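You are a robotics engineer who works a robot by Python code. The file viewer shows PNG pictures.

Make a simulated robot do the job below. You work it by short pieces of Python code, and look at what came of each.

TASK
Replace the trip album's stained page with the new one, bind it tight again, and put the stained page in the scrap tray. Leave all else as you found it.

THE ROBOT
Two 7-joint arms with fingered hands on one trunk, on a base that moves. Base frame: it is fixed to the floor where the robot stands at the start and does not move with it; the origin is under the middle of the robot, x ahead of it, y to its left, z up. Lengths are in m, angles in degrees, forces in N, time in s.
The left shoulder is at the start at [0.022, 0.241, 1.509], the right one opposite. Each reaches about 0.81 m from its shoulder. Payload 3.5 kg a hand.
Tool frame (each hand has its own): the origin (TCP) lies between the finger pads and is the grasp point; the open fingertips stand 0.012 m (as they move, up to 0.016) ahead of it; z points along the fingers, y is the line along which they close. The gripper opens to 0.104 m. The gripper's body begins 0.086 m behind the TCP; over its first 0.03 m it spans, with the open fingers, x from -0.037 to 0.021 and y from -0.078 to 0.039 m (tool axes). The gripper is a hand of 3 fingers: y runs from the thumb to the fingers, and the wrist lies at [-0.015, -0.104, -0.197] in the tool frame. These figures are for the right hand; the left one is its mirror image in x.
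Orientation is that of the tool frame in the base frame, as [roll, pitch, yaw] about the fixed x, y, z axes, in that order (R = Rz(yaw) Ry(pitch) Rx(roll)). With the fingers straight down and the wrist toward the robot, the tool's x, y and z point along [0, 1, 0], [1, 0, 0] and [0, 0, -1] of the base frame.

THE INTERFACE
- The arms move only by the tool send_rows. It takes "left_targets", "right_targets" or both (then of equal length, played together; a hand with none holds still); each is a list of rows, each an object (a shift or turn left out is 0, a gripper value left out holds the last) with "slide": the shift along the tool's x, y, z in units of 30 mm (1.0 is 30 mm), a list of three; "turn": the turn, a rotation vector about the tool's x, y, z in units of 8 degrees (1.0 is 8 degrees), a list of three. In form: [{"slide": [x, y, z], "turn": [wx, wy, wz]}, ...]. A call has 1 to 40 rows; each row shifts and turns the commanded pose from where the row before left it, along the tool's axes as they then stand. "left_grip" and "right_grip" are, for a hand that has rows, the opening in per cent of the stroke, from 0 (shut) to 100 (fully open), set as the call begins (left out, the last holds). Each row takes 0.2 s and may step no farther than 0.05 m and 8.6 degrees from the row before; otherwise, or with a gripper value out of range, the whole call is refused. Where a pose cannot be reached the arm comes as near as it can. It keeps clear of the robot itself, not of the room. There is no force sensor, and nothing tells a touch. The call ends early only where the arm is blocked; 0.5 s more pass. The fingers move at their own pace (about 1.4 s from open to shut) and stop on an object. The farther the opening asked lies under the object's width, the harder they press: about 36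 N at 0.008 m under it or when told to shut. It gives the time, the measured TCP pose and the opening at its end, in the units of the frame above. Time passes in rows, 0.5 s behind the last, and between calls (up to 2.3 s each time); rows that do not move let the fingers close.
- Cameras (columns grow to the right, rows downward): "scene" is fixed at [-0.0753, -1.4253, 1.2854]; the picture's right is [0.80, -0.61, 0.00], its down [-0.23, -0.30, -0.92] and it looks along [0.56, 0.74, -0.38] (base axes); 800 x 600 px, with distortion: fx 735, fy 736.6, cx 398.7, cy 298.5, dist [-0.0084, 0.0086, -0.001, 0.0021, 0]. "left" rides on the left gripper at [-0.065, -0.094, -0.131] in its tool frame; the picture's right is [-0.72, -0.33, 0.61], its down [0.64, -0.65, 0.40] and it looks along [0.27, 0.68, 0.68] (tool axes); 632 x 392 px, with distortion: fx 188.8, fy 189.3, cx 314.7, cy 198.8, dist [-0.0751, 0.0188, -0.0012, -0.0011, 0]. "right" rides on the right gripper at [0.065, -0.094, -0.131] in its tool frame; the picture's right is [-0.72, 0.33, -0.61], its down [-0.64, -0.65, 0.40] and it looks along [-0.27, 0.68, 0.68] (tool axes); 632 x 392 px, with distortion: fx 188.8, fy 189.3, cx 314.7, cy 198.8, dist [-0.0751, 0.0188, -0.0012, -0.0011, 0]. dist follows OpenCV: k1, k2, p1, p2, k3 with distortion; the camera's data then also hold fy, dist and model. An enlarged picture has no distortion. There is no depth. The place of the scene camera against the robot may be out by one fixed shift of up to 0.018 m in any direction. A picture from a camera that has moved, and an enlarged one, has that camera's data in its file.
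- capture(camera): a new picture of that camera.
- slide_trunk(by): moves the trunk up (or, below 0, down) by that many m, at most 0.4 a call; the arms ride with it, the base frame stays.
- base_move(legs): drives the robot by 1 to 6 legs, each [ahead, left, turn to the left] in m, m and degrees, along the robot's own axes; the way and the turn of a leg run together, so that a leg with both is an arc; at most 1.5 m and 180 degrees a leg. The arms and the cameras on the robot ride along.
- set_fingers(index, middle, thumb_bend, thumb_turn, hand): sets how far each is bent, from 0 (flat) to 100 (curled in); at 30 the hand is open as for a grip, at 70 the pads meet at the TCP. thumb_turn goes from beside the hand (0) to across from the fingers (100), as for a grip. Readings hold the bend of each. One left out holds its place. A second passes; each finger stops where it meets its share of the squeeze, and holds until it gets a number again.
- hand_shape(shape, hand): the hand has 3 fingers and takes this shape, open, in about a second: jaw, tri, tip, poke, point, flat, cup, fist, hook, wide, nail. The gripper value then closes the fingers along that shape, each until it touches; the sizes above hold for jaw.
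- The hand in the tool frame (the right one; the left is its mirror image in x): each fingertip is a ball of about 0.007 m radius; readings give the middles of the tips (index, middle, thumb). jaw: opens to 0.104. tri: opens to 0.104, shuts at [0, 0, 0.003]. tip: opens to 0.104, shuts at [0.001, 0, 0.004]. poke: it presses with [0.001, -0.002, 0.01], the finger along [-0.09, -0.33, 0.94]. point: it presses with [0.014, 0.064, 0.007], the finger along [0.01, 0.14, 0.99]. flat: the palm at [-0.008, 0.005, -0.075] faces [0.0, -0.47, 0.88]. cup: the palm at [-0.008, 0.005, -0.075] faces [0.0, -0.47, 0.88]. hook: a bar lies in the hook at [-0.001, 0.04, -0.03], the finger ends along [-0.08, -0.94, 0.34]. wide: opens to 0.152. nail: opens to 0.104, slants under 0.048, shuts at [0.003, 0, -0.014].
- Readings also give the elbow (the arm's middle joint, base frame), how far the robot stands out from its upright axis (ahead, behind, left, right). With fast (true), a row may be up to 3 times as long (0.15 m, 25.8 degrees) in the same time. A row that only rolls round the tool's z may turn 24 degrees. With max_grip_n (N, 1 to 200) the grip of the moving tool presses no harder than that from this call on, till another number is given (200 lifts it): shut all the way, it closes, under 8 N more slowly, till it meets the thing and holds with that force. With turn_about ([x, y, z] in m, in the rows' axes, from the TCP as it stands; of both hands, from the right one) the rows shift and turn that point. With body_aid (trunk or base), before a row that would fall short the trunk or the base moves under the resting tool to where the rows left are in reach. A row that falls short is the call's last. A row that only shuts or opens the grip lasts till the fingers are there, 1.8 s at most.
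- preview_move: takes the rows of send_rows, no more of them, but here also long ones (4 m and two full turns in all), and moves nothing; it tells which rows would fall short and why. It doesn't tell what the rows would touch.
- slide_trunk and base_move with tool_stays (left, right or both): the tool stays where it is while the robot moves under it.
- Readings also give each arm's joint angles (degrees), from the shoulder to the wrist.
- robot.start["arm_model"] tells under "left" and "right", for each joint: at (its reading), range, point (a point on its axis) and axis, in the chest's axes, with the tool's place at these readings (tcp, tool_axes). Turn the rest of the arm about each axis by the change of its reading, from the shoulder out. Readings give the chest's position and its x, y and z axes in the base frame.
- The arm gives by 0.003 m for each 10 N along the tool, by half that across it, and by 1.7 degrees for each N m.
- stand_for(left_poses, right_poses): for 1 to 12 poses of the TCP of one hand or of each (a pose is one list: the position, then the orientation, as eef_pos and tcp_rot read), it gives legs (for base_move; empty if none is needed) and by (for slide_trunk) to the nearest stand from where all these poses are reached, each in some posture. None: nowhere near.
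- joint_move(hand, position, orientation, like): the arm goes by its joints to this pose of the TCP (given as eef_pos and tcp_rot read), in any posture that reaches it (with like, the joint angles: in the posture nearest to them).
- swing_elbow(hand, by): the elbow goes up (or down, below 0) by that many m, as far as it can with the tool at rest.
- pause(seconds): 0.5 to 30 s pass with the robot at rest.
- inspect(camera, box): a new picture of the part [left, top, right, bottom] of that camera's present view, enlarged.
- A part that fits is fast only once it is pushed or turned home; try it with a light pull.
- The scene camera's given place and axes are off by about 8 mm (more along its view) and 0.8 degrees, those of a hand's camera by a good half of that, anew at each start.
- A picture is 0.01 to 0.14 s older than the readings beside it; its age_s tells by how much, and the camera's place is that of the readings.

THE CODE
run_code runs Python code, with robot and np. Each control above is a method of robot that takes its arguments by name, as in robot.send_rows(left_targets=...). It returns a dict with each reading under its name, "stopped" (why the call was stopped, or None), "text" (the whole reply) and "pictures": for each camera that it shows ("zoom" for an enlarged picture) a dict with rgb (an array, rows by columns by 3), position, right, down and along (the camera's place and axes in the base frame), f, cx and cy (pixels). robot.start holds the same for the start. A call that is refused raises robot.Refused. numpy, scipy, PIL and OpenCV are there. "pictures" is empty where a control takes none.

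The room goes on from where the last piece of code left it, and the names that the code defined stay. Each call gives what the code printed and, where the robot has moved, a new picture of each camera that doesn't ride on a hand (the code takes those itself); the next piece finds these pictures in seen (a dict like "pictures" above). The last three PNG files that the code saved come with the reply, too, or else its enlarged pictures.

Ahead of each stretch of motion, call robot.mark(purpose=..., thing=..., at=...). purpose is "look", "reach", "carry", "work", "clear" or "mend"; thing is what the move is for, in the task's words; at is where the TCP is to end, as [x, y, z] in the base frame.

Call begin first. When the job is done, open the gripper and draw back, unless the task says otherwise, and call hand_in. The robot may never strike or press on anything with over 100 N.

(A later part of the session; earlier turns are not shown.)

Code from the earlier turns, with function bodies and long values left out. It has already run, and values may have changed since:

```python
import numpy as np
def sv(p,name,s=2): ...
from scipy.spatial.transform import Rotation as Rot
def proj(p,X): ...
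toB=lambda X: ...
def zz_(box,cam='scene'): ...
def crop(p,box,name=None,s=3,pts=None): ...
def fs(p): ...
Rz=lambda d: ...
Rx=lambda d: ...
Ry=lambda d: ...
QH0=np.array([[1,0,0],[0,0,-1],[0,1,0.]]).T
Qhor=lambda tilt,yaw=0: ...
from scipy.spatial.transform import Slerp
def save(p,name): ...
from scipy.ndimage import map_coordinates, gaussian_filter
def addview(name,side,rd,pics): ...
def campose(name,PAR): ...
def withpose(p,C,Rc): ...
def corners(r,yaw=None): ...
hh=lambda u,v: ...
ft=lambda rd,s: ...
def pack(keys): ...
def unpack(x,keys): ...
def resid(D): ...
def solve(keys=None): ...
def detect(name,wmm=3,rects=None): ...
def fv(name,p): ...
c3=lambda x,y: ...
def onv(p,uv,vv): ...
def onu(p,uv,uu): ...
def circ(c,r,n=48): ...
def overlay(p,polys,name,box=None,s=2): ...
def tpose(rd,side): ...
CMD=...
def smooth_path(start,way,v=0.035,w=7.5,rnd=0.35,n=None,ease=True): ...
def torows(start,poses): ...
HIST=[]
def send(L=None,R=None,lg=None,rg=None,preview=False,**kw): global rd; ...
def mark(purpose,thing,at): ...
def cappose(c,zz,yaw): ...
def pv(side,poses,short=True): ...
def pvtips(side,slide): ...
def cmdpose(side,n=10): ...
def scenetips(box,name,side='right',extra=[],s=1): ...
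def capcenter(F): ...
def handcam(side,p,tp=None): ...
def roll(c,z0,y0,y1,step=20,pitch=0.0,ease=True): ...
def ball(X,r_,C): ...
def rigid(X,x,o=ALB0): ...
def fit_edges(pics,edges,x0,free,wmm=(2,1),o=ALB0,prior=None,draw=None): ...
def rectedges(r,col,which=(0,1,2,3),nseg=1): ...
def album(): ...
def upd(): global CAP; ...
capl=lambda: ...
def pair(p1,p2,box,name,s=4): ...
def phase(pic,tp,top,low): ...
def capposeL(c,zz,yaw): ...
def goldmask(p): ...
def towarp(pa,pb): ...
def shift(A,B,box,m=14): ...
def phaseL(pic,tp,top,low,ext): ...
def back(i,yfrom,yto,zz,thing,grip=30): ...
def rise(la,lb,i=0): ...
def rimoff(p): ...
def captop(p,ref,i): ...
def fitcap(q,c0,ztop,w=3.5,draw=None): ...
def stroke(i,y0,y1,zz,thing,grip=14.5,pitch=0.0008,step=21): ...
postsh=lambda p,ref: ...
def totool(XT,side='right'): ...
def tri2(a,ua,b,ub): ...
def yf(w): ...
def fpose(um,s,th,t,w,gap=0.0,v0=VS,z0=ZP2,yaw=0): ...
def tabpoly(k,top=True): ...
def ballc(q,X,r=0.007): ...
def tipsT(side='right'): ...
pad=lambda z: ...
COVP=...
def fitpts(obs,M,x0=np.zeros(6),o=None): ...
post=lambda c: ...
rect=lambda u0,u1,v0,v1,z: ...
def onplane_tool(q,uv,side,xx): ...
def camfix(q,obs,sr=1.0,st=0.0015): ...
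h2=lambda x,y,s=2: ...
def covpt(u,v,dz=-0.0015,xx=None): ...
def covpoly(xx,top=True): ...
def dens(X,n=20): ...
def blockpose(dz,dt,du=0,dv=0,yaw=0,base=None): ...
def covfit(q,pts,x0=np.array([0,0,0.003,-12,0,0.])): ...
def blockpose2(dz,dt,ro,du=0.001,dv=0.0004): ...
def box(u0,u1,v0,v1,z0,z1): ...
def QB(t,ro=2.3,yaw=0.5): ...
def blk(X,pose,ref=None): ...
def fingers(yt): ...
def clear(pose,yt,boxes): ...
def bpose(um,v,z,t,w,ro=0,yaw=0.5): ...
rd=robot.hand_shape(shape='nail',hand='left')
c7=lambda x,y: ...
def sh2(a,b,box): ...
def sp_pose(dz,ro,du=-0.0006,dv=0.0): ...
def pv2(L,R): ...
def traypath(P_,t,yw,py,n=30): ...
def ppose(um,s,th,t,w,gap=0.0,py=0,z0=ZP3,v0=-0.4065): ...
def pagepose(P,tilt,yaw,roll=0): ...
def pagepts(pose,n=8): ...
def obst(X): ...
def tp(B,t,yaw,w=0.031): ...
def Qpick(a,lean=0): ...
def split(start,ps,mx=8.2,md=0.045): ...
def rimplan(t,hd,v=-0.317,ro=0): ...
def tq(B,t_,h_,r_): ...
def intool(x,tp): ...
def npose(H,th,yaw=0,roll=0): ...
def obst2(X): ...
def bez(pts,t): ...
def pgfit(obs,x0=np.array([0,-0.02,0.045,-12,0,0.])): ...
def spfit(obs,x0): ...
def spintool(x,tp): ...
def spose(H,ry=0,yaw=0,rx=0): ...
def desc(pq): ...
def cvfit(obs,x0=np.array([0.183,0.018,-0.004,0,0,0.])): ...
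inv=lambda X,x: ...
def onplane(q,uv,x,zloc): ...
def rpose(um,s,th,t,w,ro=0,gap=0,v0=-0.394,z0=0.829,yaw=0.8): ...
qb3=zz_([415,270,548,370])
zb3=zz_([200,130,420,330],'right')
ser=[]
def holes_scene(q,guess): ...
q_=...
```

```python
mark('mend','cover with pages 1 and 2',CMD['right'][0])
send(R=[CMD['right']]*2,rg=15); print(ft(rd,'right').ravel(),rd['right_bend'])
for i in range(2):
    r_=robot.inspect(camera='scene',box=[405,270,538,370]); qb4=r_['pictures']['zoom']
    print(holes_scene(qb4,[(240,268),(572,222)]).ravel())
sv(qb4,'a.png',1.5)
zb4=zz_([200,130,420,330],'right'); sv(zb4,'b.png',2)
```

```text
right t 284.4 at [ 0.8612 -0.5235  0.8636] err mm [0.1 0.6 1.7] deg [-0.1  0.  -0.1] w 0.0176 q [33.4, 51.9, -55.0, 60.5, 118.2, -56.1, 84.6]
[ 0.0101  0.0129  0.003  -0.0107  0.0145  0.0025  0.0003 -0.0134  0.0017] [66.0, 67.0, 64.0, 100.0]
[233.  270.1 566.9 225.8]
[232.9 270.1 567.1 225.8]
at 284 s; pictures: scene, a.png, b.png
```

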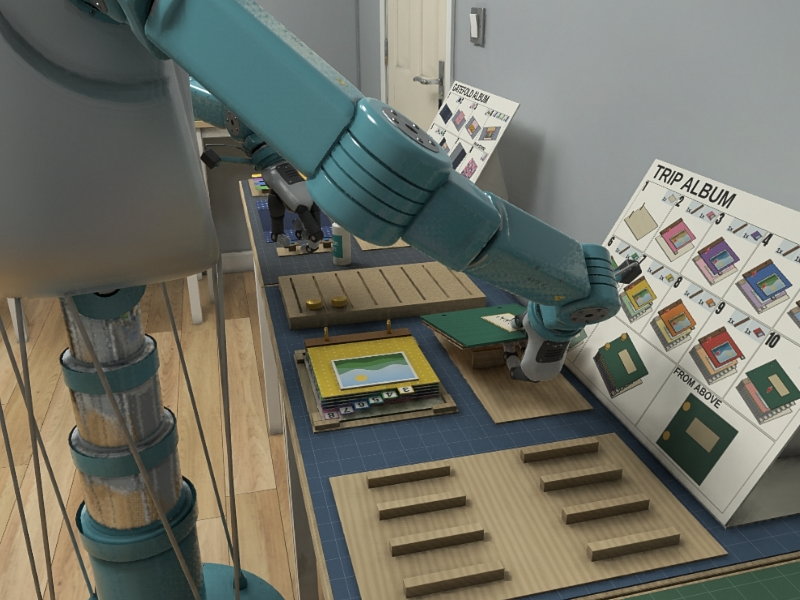

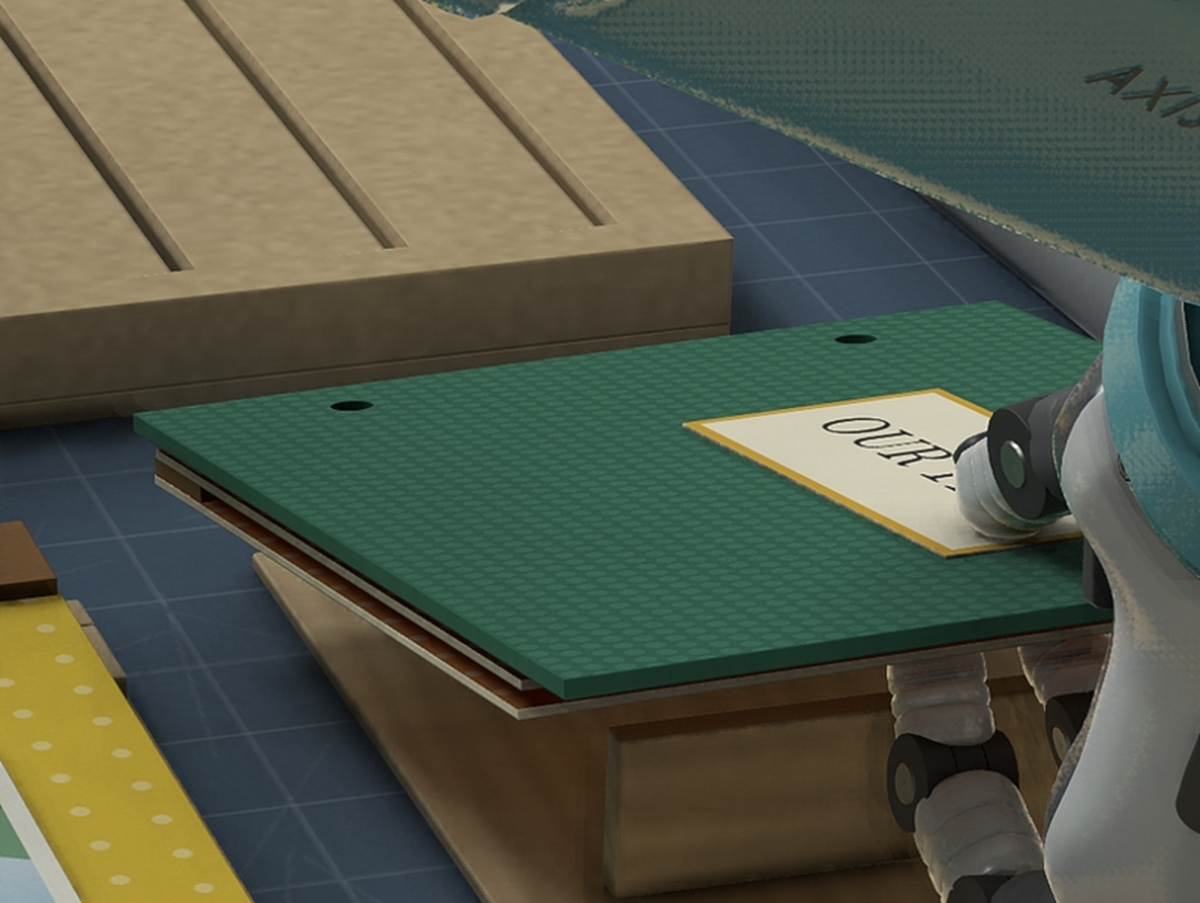

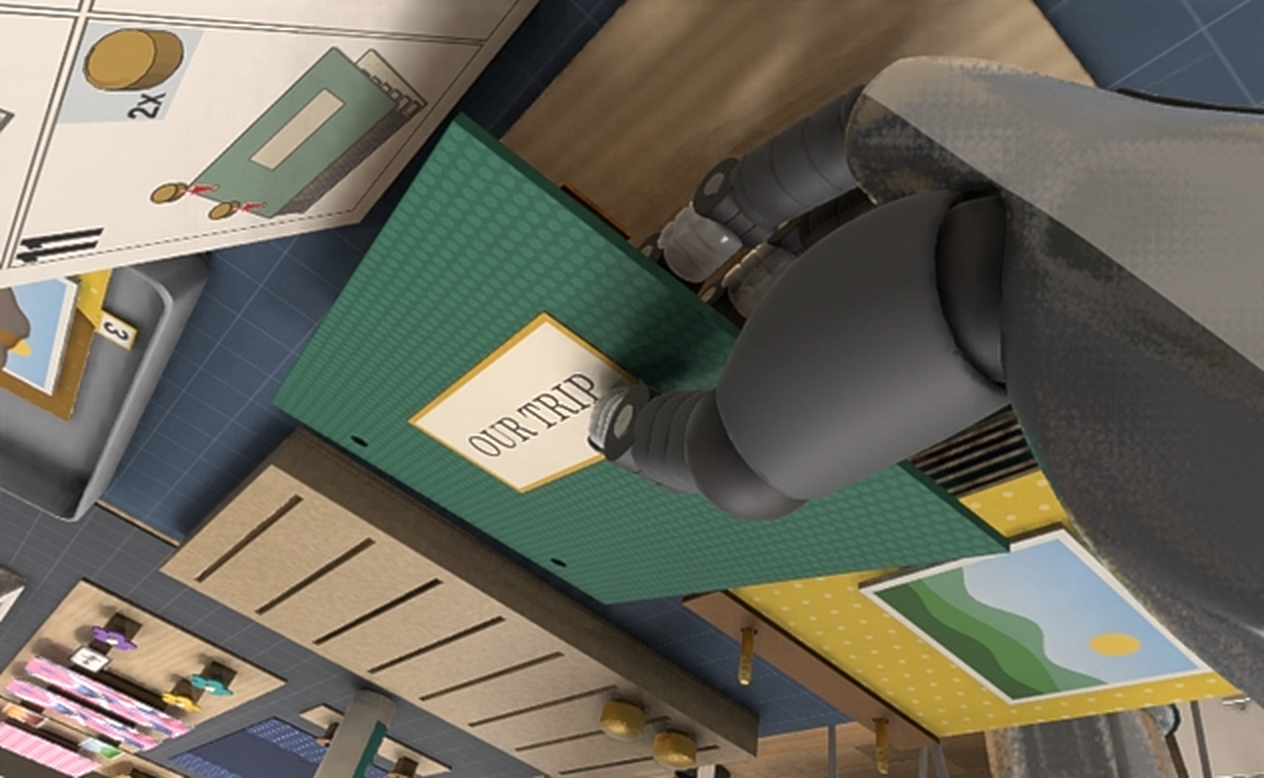

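```python
sq=fs(qb4); hz=handcam('right',zb4)
oS={'sn':(133,414),'fn':(565,682),'sf':(996,301),'hn':(350,405.5),'hf':(851,339),'l4':(681,425),'l3':(939,389),'l1':(947,556)}
oh={'ff':(458,119),'sf':(272,402),'sn':(610,604),'fn':(1009,552),'hf':(358,441),'hn':(559,563),'l2':(543,313),'l4':(522,493),'l3':(409,422)}
OS=[(sq,h2(*uv,1.5),k) for k,uv in oS.items()]; OH=[(hz,h2(*uv),k) for k,uv in oh.items()]
for o_ in (OH,OS+OH,OS): xb=cvfit(o_)
for nm,uv,z_ in [('p2 sn',(155,476),0.8336),('p2 fn',(517,712),0.8336),('p1 sn',(157,449),0.838),('p1 fn',(522,682),0.838)]: print(nm,onplane(sq,h2(*uv,1.5),xb,z_).round(4))
crop(qb4,(80,265,160,355),'a.png',s=9); crop(qb4,(300,410,400,490),'b.png',s=9)
for k in ('left_','right_'):
    print({a_:b_ for a_,b_ in rd.items() if a_.startswith(k)})
print(rd['text'])
```

```text
tilt 11.09 roll 0.45 yaw 3.62 res [-0.6  1.  -0.3  0.2 -1.9  0.5  0.7 -0.1  1.4  0.3  0.2 -0.   0.6 -1.1  0.1 -0.2 -0.5 -0.8] [('hn', array([ 0.7985, -0.3986,  0.8413])), ('hf', array([ 0.8883, -0.3929,  0.8406]))]
tilt 11.38 roll 0.55 yaw 3.75 res [-0.8  0.1 -0.2 -0.3  0.2 -0.8  0.6  0.5  2.5  0.1 -1.8 -0.  -1.5  0.5 -1.7  1.8 -3.7 -1.2 -1.2 -0.2 -1.6  0.9  3.2  1.6  0.7  0.1  0.3  0.3 -0.8
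 -1.6 -0.3  0.  -1.4 -1. ] [('hn', array([ 0.7993, -0.4003,  0.8424])), ('hf', array([ 0.8891, -0.3944,  0.8415]))]
tilt 11.42 roll 0.58 yaw 3.83 res [-0.9  0.1  1.1 -1.   0.1 -0.9  0.7  0.5  2.5  0.  -1.5 -0.2 -1.2  0.3 -0.7  1.2] [('hn', array([ 0.7991, -0.4008,  0.8427])), ('hf', array([ 0.8889, -0.3948,  0.8417]))]
p2 sn [ 0.5917 -0.4052  0.8336]
p2 fn [ 0.5903 -0.5629  0.8336]
p1 sn [ 0.5924 -0.4049  0.838 ]
p1 fn [ 0.5911 -0.5633  0.838 ]
{'left_eef_pos': [0.4526, -0.4714, 0.905], 'left_tcp_rot': [179.9, 0.0, 11.3], 'left_width': 0.0274, 'left_shape': 'nail', 'left_bend': [71.0, 93.0, 50.0, 100.0], 'left_fingertips': [[-0.0016, 0.0211, -0.0133], [0.0085, -0.0035, -0.0484], [-0.0021, -0.0223, -0.0147]], 'left_joint angles': [50.5, 38.4, -87.9, 118.9, 42.4, -48.2, 10.8], 'left_elbow': [0.412, -0.0886, 1.1423]}
{'right_eef_pos': [0.5792, -0.8248, 0.8636], 'right_tcp_rot': [-100.1, 2.3, -23.3], 'right_width': 0.0176, 'right_shape': 'jaw', 'right_bend': [66.0, 67.0, 64.0, 100.0], 'right_fingertips': [[0.0101, 0.0129, 0.003], [-0.0107, 0.0145, 0.0025], [0.0003, -0.0134, 0.0017]], 'right_joint angles': [33.4, 51.9, -55.0, 60.5, 118.2, -56.1, 84.6], 'right_elbow': [0.2621, -0.9523, 1.1515]}
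clock: 284.4
left_eef_pos: [0.4526, -0.4714, 0.905]
left_tcp_rot: [179.9, 0.0, 11.3]
left_width: 0.0274
left_shape: nail
left_bend: [71.0, 93.0, 50.0, 100.0]
left_fingertips: [[-0.0016, 0.0211, -0.0133], [0.0085, -0.0035, -0.0484], [-0.0021, -0.0223, -0.0147]]
left_joint angles: [50.5, 38.4, -87.9, 118.9, 42.4, -48.2, 10.8]
left_elbow: [0.412, -0.0886, 1.1423]
right_eef_pos: [0.5792, -0.8248, 0.8636]
right_tcp_rot: [-100.1, 2.3, -23.3]
right_width: 0.0176
right_shape: jaw
right_bend: [66.0, 67.0, 64.0, 100.0]
right_fingertips: [[0.0101, 0.0129, 0.003], [-0.0107, 0.0145, 0.0025], [0.0003, -0.0134, 0.0017]]
right_joint angles: [33.4, 51.9, -55.0, 60.5, 118.2, -56.1, 84.6]
right_elbow: [0.2621, -0.9523, 1.1515]
right joints allow a turn about the tool's z of: [30.0, -100.0]
trunk travel left (down, up): [-0.413, 0.341]
robot x, y, heading: [0.1493, -0.4744, -5.0]
stands out: [0.504, 0.24, 0.466, 0.543]
chest position: [0.1695, -0.4764, 1.3177]
chest axes: [[0.9947, -0.0866, -0.0554], [0.0868, 0.9962, 0.0], [0.0552, -0.0048, 0.9985]]
at 284 s; pictures: a.png, b.png
```

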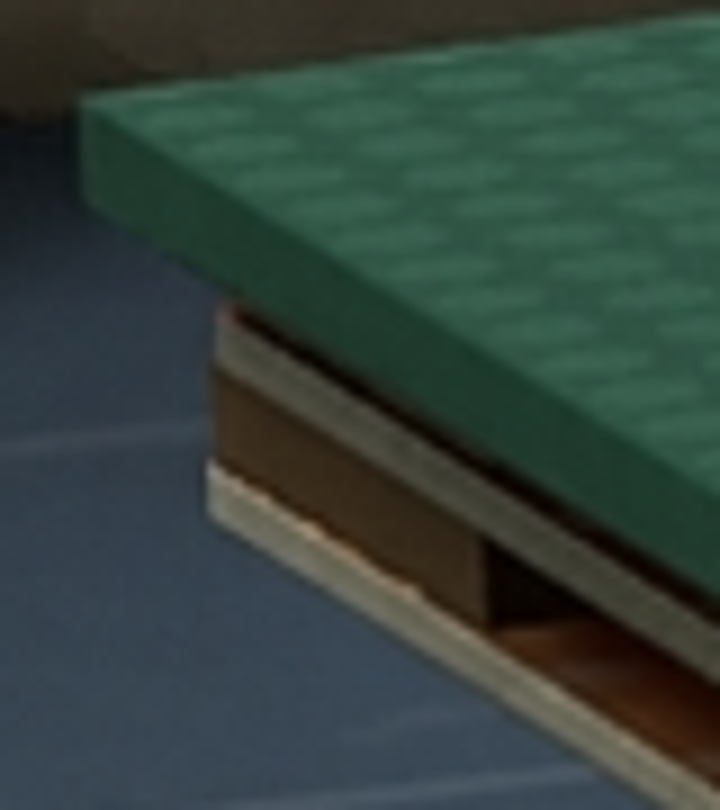

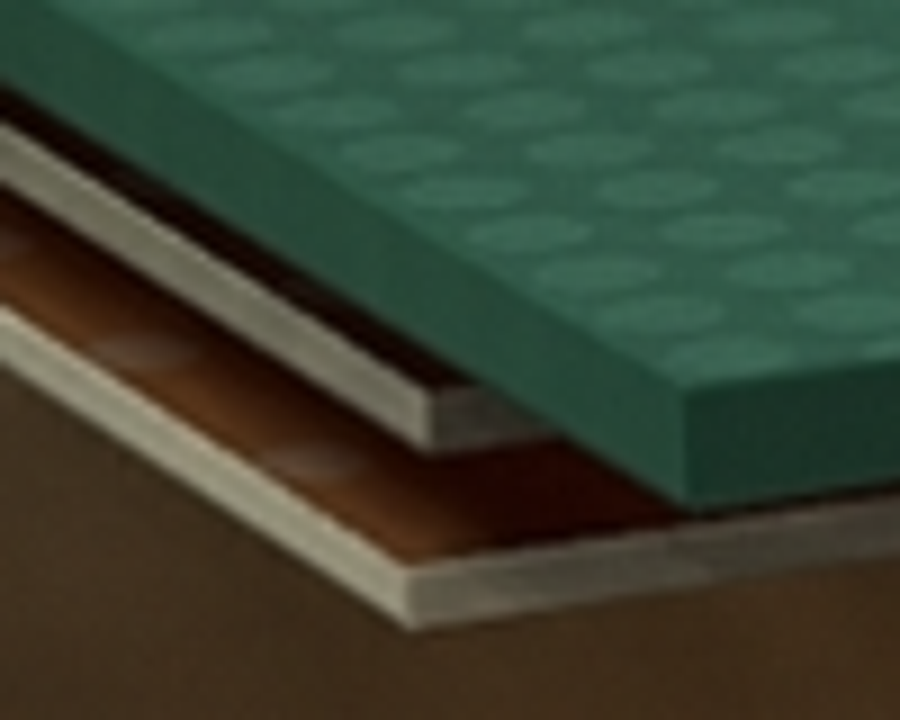

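```python
mark('mend','cover with pages 1 and 2',CMD['right'][0])
send(R=[CMD['right']]*2,rg=4,max_grip_n=40); print(ft(rd,'right').ravel(),rd['right_bend'])
Hs=[]
for i in range(5):
    r_=robot.inspect(camera='scene',box=[405,270,538,370]); qb5=r_['pictures']['zoom']
    Hs.append(holes_scene(qb5,[(240,268),(572,222)]).ravel()); print(Hs[-1])
sv(qb5,'a.png',1.5)
if np.ptp(np.array(Hs)[2:],axis=0).max()>3:
    send(R=[CMD['right']]*2,rg=15); print('relaxed',ft(rd,'right').ravel())
```

```text
right t 290.0 at [ 0.8613 -0.5235  0.8635] err mm [0.1 0.7 1.6] deg [-0.2  0.  -0.2] w 0.0116 q [33.4, 51.9, -55.0, 60.5, 118.2, -56.1, 84.6]
[ 0.007   0.0109  0.0031 -0.0115  0.0148  0.0033 -0.0009 -0.0091  0.0015] [68.0, 66.0, 66.0, 100.0]
[226.  274.6 558.9 211. ]
[226.  274.6 558.7 211. ]
[226.1 274.6 558.6 210.9]
[226.  274.7 558.1 211.1]
[226.  274.7 558.3 211.1]
at 291 s; pictures: scene, a.png
```

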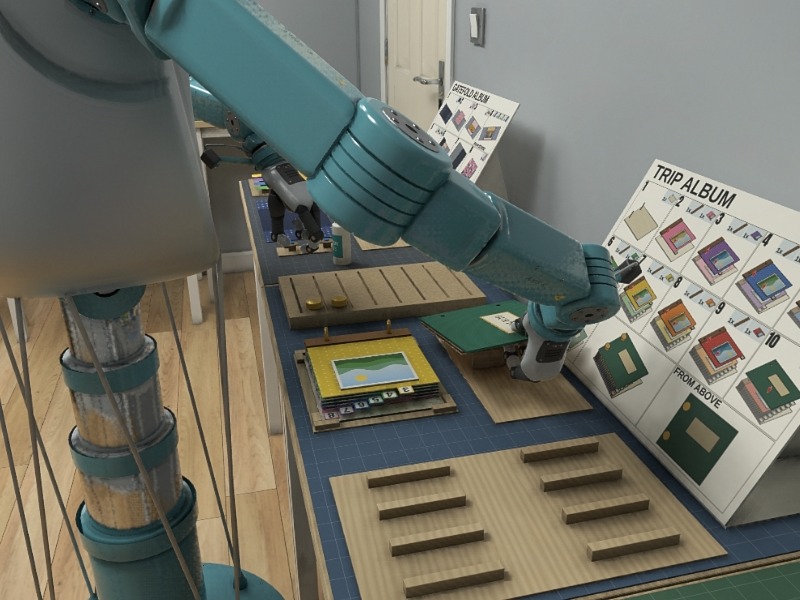

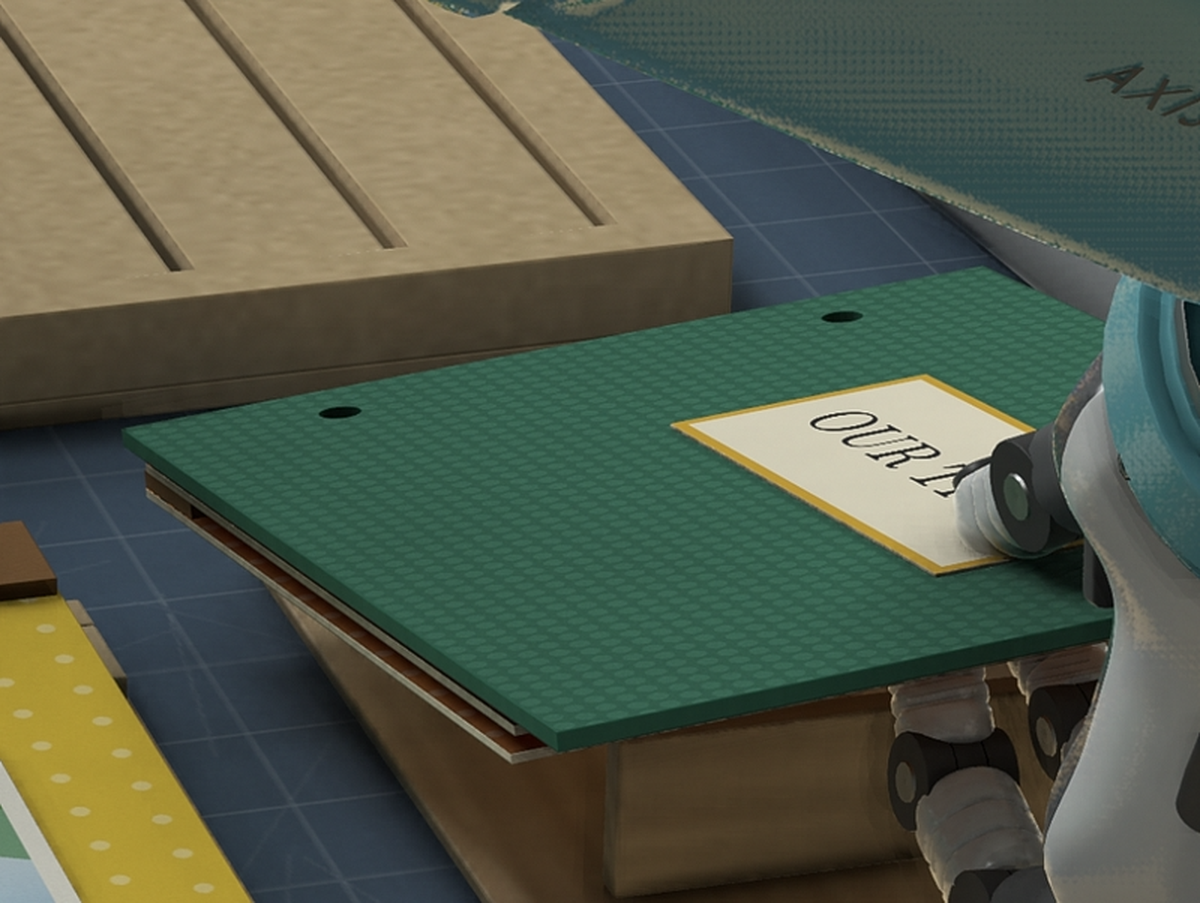

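```python
for i in range(3):
    r_=robot.inspect(camera='scene',box=[405,270,538,370]); qb5=r_['pictures']['zoom']
    print(holes_scene(qb5,[(240,268),(572,222)]).ravel())
sv(qb5,'a.png',1.5)
zb5=zz_([200,130,420,330],'right'); sv(zb5,'b.png',2)
```

```text
[225.6 274.8 558.1 211.2]
[225.7 274.8 557.7 211.3]
[225.5 274.8 557.6 211.3]
at 295 s; pictures: a.png, b.png
```

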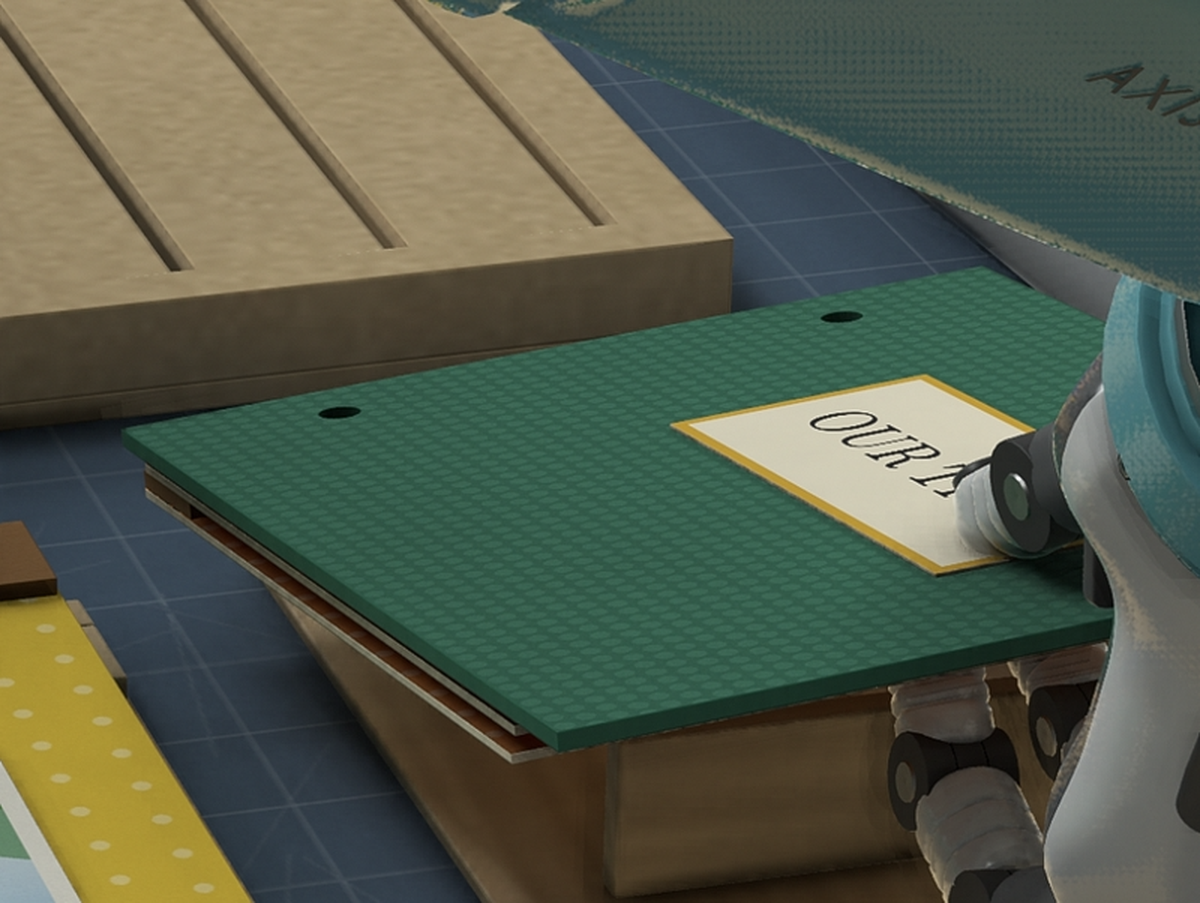

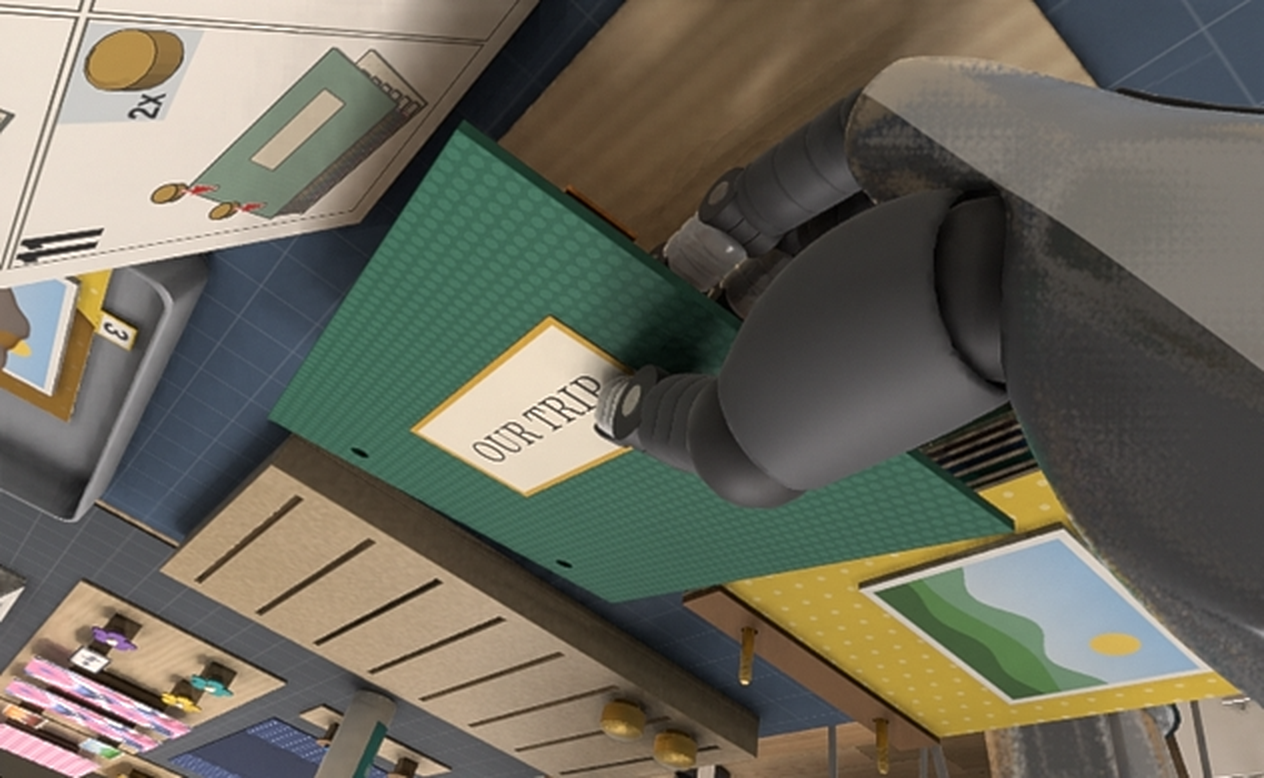

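```python
sq=fs(qb5); hz=handcam('right',zb5)
oS={'sn':(121,429),'fn':(554,735),'sf':(982,266),'hn':(338.5,412.5),'hf':(837,317),'l4':(670,425),'l3':(925,375),'l1':(936,574)}
oh={'ff':(460,125),'sf':(268,416),'sn':(615,602),'fn':(1015,529),'hf':(359,453),'hn':(564,564),'l2':(551,317),'l4':(527,496),'l3':(411,429)}
OS=[(sq,h2(*uv,1.5),k) for k,uv in oS.items()]; OH=[(hz,h2(*uv),k) for k,uv in oh.items()]
for o_ in (OH,OS,OS+OH): xb=cvfit(o_)
def cvintool(x,tp):
    Rr=Rot.from_rotvec(np.radians(x[3:])).as_matrix()
    return {k:tp[1].T@(rigid(np.array([COVP[k]]),x)[0]-tp[0]) for k in COVP},tp[1].T@Rr
dC,RtC=cvintool(xb,CMD['right']); CM=(dC['hn']+dC['hf'])/2
def cpose(H,th,yaw=0,roll=0):
    Q=Rz(yaw)@Rx(-th)@Ry(roll)@RtC.T; return np.array(H,float)-Q@CM,Q
Hc=CMD['right'][0]+CMD['right'][1]@CM; print(Hc)
L1=cpose(Hc+[0,0,0.024],6,yaw=3.0,roll=0); print(L1[0],Rot.from_matrix(L1[1]@QH0.T).as_euler('xyz',degrees=True))
path=smooth_path(CMD['right'],[L1],n=7)
mark('carry','cover with pages 1 and 2',L1[0]); send(R=path); print(ft(rd,'right').ravel(),rd['right_bend'])
zs=[zz_([200,130,420,330],'right') for i in range(3)]
print([sh2(zs[0],z_,[170,216,192,236]) for z_ in zs[1:]])
qb6=zz_([405,255,538,355]); sv(qb6,'a.png',1.5); zb6=zs[-1]; sv(zb6,'b.png',2)
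```

```text
tilt 9.77 roll -2.00 yaw 4.35 res [ 0.2  1.2 -0.3  0.6 -1.2  0.4  0.7  0.2  0.9 -0.3  0.6 -0.2 -0.5 -1.8  0.1 -0.2 -0.6 -0.1] [('hn', array([ 0.7966, -0.3997,  0.8408])), ('hf', array([ 0.8863, -0.3929,  0.8439]))]
tilt 9.83 roll -2.49 yaw 4.47 res [-0.6  0.2  1.7 -1.   0.3 -0.5  0.2  0.3  2.9 -0.2 -2.6  0.1 -0.6 -0.1 -1.3  1.2] [('hn', array([ 0.7969, -0.4013,  0.8419])), ('hf', array([ 0.8866, -0.3943,  0.8458]))]
tilt 9.78 roll -2.40 yaw 4.42 res [-0.4 -0.2  1.2 -0.8  0.4  0.3  0.3  0.2  3.   0.4 -2.6  0.4 -0.7  0.6 -1.7  2.  -1.6  1.1 -2.   1.6 -1.   0.5  2.6  0.3 -0.2  0.6  0.6  0.2 -1.
 -1.2 -0.2  0.4 -1.6  0.8] [('hn', array([ 0.7971, -0.4008,  0.8417])), ('hf', array([ 0.8868, -0.3938,  0.8455]))]
[ 0.8419 -0.3973  0.8436]
[ 0.8588 -0.5254  0.877 ] [-6.3909  4.9173 -0.7091]
right t 297.4 at [ 0.8617 -0.5263  0.8759] err mm [ 2.8 -0.8 -1.1] deg [-0.2 -0.2  0.4] w 0.0117 q [32.7, 52.1, -53.0, 59.5, 121.8, -59.3, 83.9]
[ 0.0059  0.0115  0.0028 -0.0122  0.0134  0.0019  0.     -0.0089  0.0021] [68.0, 67.0, 66.0, 100.0]
[array([11.99,  7.01,  0.95]), array([12.04,  6.99,  0.95])]
at 298 s; pictures: scene, a.png, b.png
```

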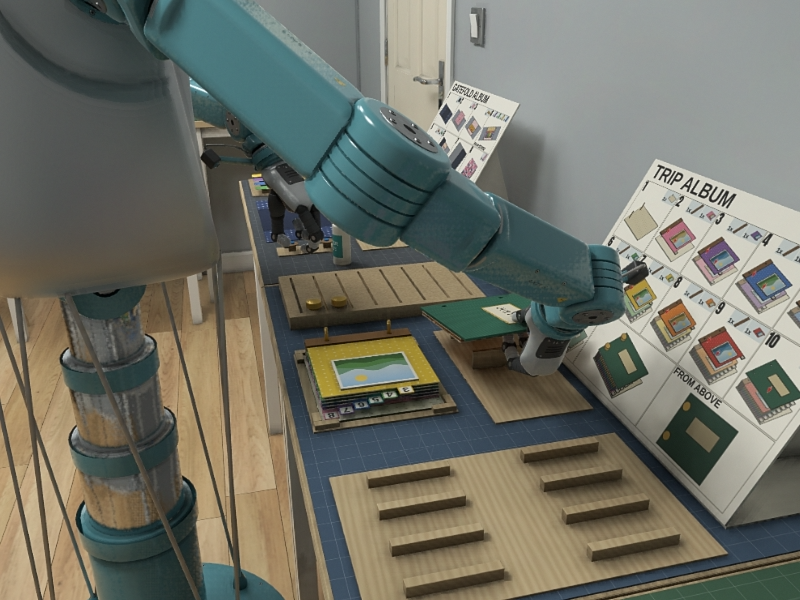

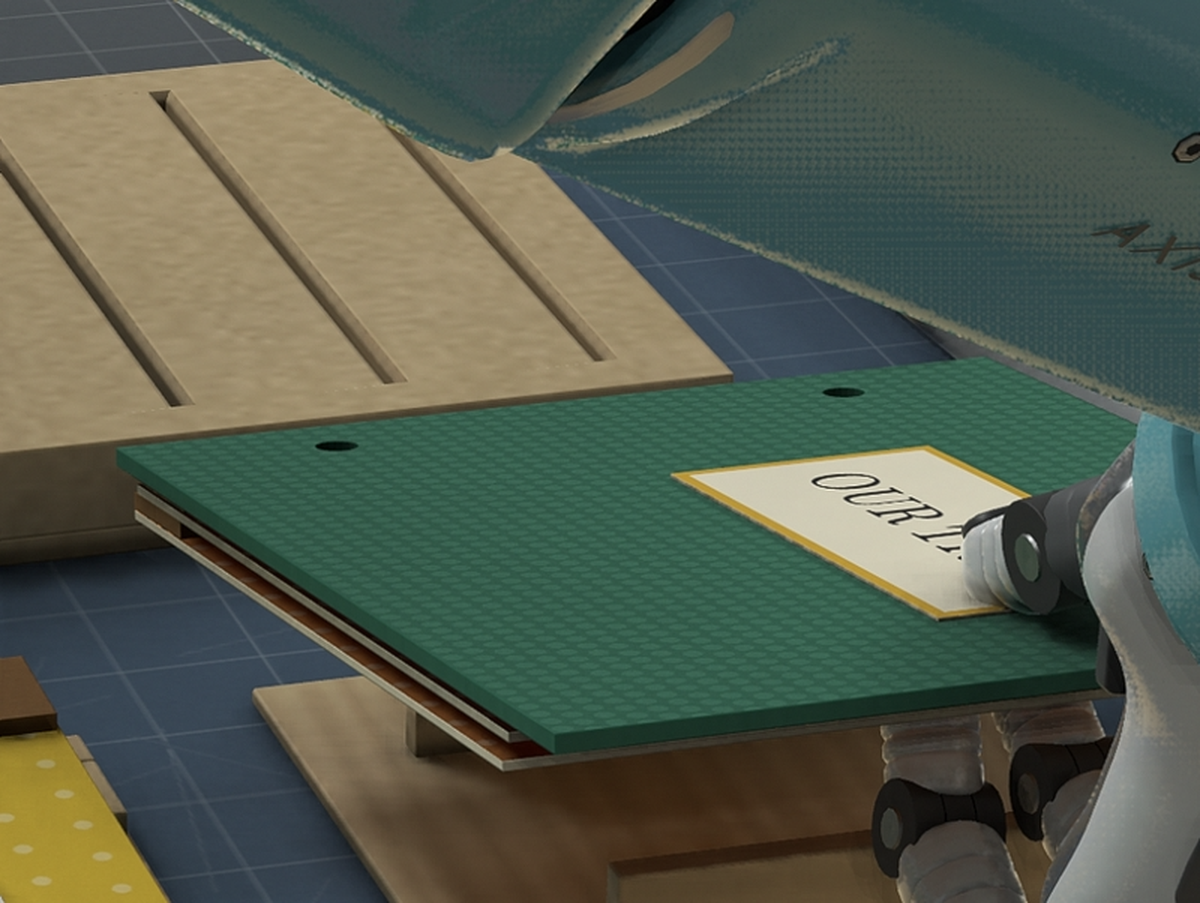

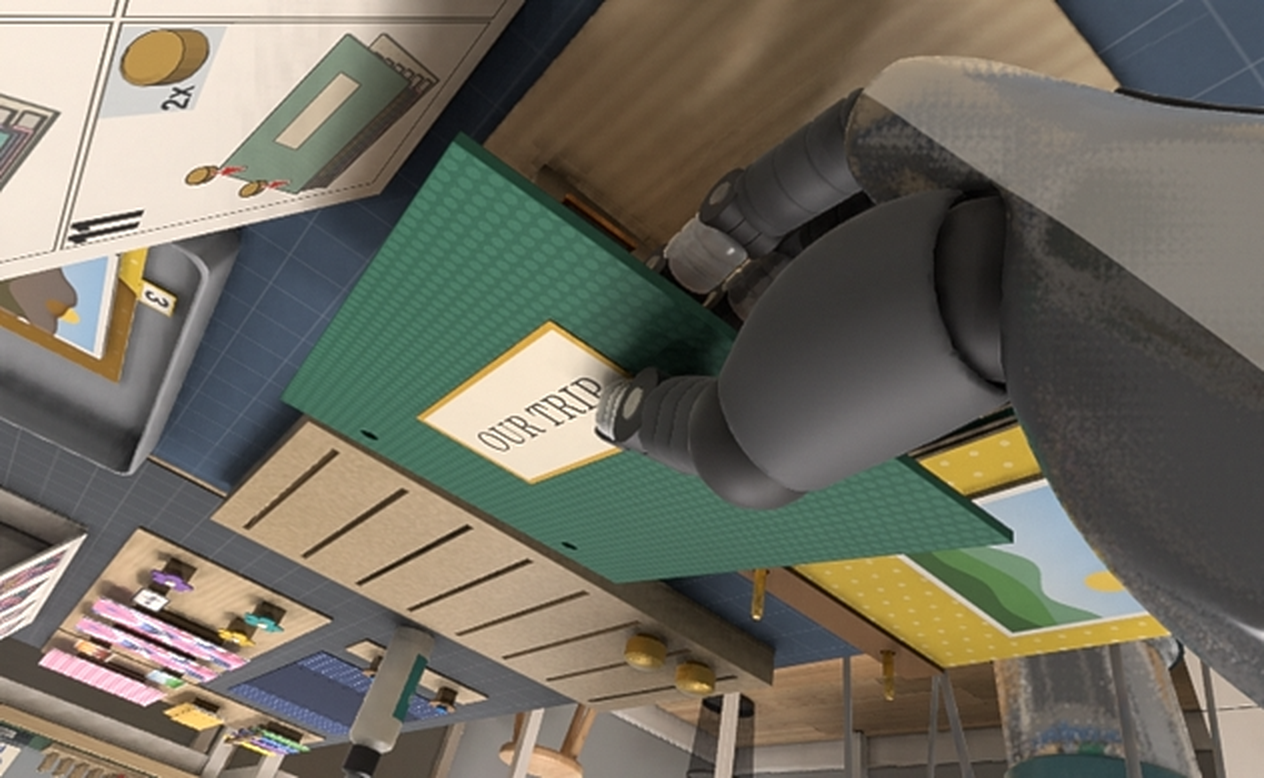

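```python
from scipy import ndimage as ni
def blobs(q,guess,r=22,thr=None):
    g=q['rgb'].astype(float); G_=g[...,1]; out=[]
    for (x_,y_) in guess:
        x0_,y0_=max(0,int(x_-r)),max(0,int(y_-r)); sub=gaussian_filter(G_[y0_:y0_+2*r,x0_:x0_+2*r],0.7)
        med=np.median(sub); lo=sub.min(); m=sub<(lo+0.45*(med-lo))
        l,n=ni.label(m); j,i=np.unravel_index(sub.argmin(),sub.shape); k=l[j,i]
        cy,cx=ni.center_of_mass(l==k); out.append((x0_+cx,y0_+cy))
    return np.round(out,1)
send(R=[(CMD['right'][0]+[0,0,0.0005],CMD['right'][1])],max_grip_n=24); print(ft(rd,'right').ravel(),rd['right_bend'])
for i in range(10):
    qb6=zz_([405,255,538,355]); print(blobs(qb6,[(224,297),(562,262)],r=34).ravel())
sv(qb6,'a.png',1.5); zb6=zz_([200,130,420,330],'right'); sv(zb6,'b.png',2)
```

```text
right t 301.6 at [ 0.8614 -0.5247  0.8767] err mm [ 2.6  0.7 -0.8] deg [-0.2 -0.3  0.4] w 0.0117 q [32.7, 52.2, -53.0, 59.7, 121.8, -59.2, 84.0]
[ 0.0059  0.0115  0.0028 -0.0122  0.0134  0.0019 -0.0022 -0.011   0.0022] [69.0, 66.0, 66.0, 100.0]
[197.1 324.6 559.7 285.8]
[215.3 325.3 571.9 278.6]
[213.9 323.8 569.  282.7]
[212.6 324.5 565.  285.4]
[255.4 329.7 577.1 283.4]
[214.5 324.5 566.6 285.8]
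[255.8 329.7 571.7 286.4]
[254.8 329.5 572.3 285.9]
[255.4 329.6 576.8 282.2]
[215.9 325.1 572.1 284. ]
at 305 s; pictures: scene, a.png, b.png
```

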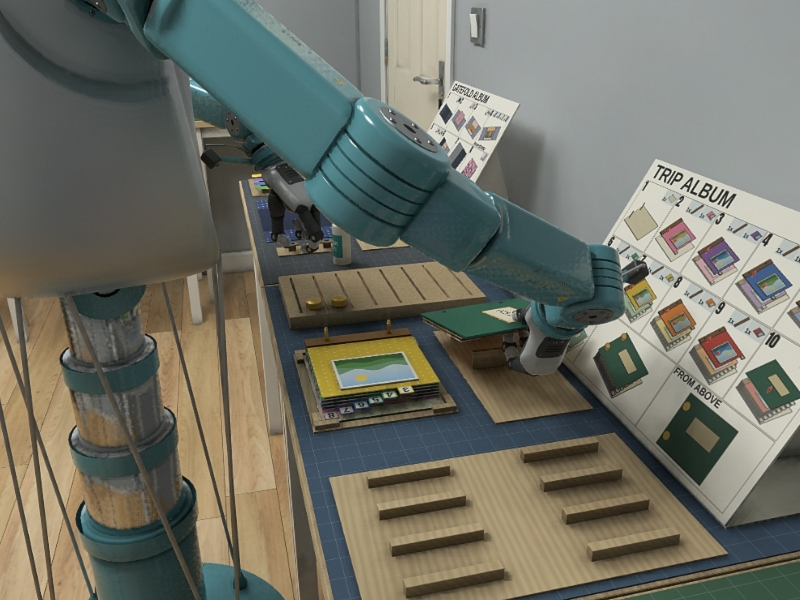

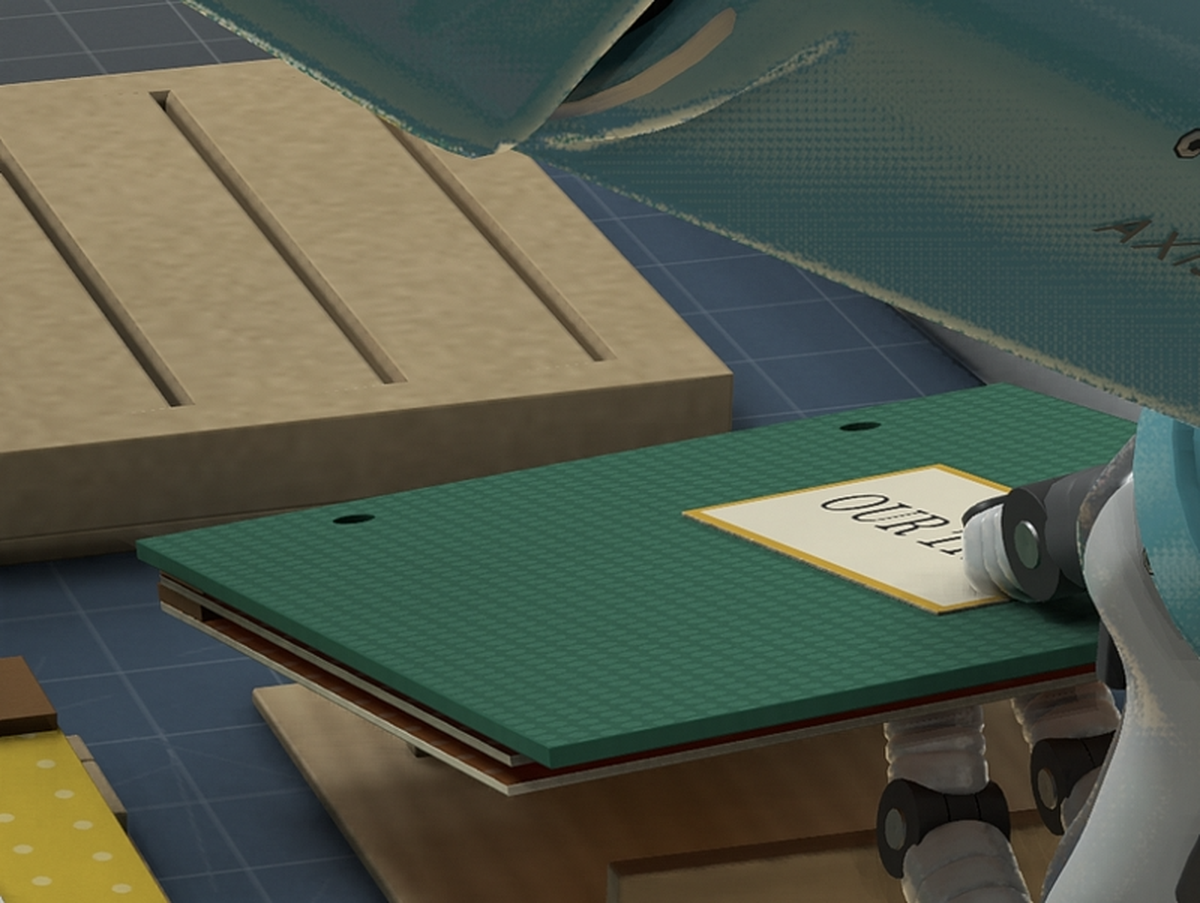

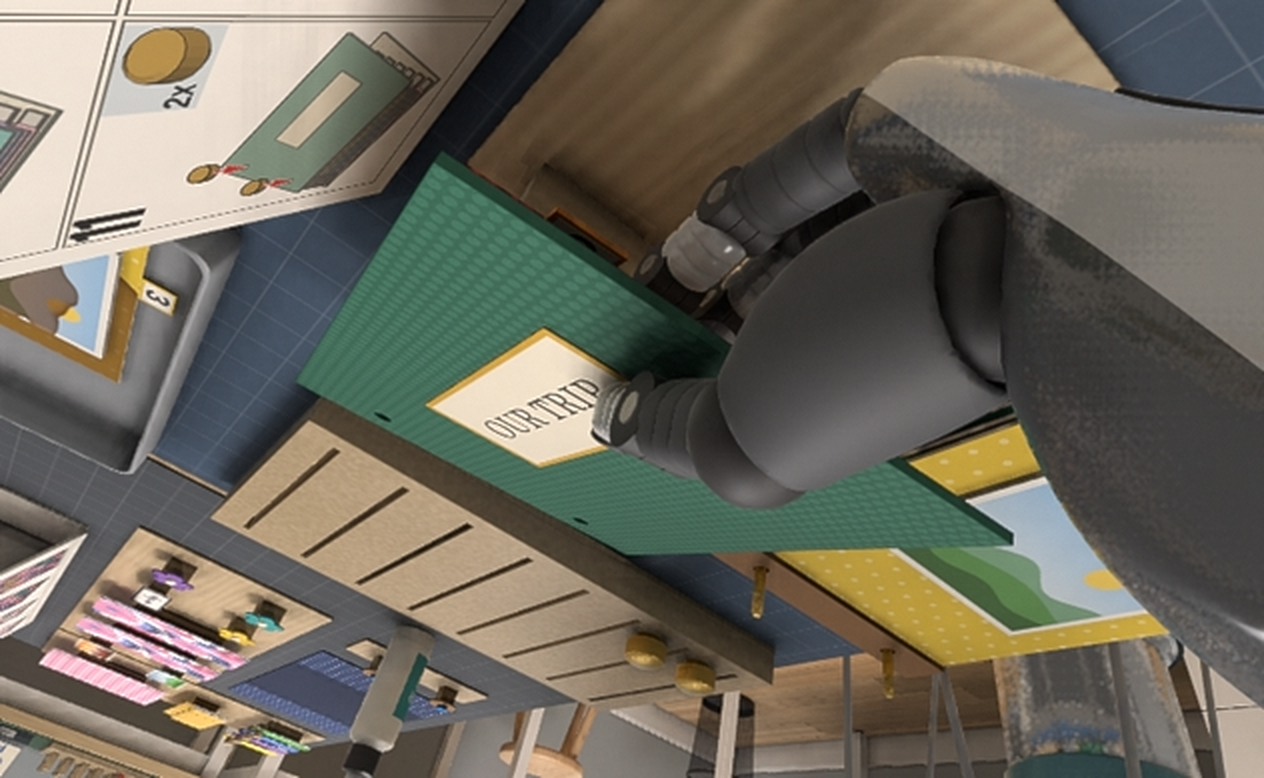

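```python
sq=fs(qb6)
oS={'sn':(116,450),'fn':(555,736),'sf':(982,357),'hn':(336,446),'hf':(843,392),'l4':(670,474),'l3':(928,446),'l1':(940,619)}
xb=cvfit([(sq,h2(*uv,1.5),k) for k,uv in oS.items()])
dC,RtC=cvintool(xb,L1); CM=(dC['hn']+dC['hf'])/2
print(Rot.from_matrix(Qhor(0)@RtC).as_euler('xyz',degrees=True),CM)
B1=cpose((0.6664,-0.4187,0.882),8.5,yaw=0.5,roll=0.8); print(B1[0],Rot.from_matrix(B1[1]@QH0.T).as_euler('xyz',degrees=True))
Pc,Qc=CMD['right']; sl=Slerp([0,1],Rot.from_matrix([Qc,B1[1]]))
N=18; wt=np.ones(N); wt[0]=wt[-1]=.3; wt[1]=wt[-2]=.6; wt[2]=wt[-3]=.85; ts=np.minimum(np.cumsum(wt)/wt.sum(),1)
path=[(bez([Pc,Pc+[0,0,0.045],B1[0]+[0.06,0.0,0.012],B1[0]],t_),sl(min(1,t_*1.3)).as_matrix()) for t_ in ts]
LBOX=[285,105,405,180]
refL2=zz_(LBOX,'left')
mark('carry','cover with pages 1 and 2',B1[0]); send(R=path,max_grip_n=40); print(ft(rd,'right').ravel(),rd['right_bend'])
ser=[]
for i in range(6):
    ser.append(zz_(LBOX,'left'))
qq=zz_([290,280,423,380]); zr=zz_([200,130,420,330],'right')
sv(ser[-1],'a.png',2); sv(qq,'b.png',1.5); sv(zr,'c.png',2)
hl=handcam('left',ser[-1]); g_=proj(hl,toB(np.array([B1[0]+B1[1]@dC[k] for k in ('hn','hf')]))); print(g_)
for q_ in ser: print(blobs(q_,g_,r=20).ravel())
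```

```text
tilt 9.77 roll 1.80 yaw 3.86 res [-0.4 -0.6  1.6 -0.6  2.  -0.9  0.3  0.7  0.2  0.1 -1.9  0.8 -0.7  0.1 -1.2  0.3] [('hn', array([ 0.7963, -0.4012,  0.8599])), ('hf', array([ 0.886 , -0.3952,  0.8571]))]
[-3.7818 -3.5944  4.1989] [-0.0176  0.0058  0.1285]
[ 0.676  -0.5472  0.8977] [-5.0393  4.0156 -4.1095]
right t 311.5 at [ 0.6769 -0.5472  0.8969] err mm [ 1.   0.  -0.8] deg [-0.1 -0.2 -0.1] w 0.0096 q [-8.3, 78.6, -45.2, 106.5, 142.4, -24.0, 71.0]
[ 0.0062  0.0113  0.0041 -0.0117  0.0126  0.0028 -0.0007 -0.0092  0.0019] [68.0, 66.0, 67.0, 100.0]
[[274.6974 109.2614]
 [ 53.3079 217.4538]]
[290.3 123.5  69.5 231.2]
[290.3 122.5  69.6 231.1]
[288.3 108.8  53.1 230.2]
[292.7 127.7  63.3 230.1]
[291.8 104.4  61.1 230.2]
[291.2 126.6  65.6 230. ]
at 313 s; pictures: scene, a.png, b.png, c.png
```

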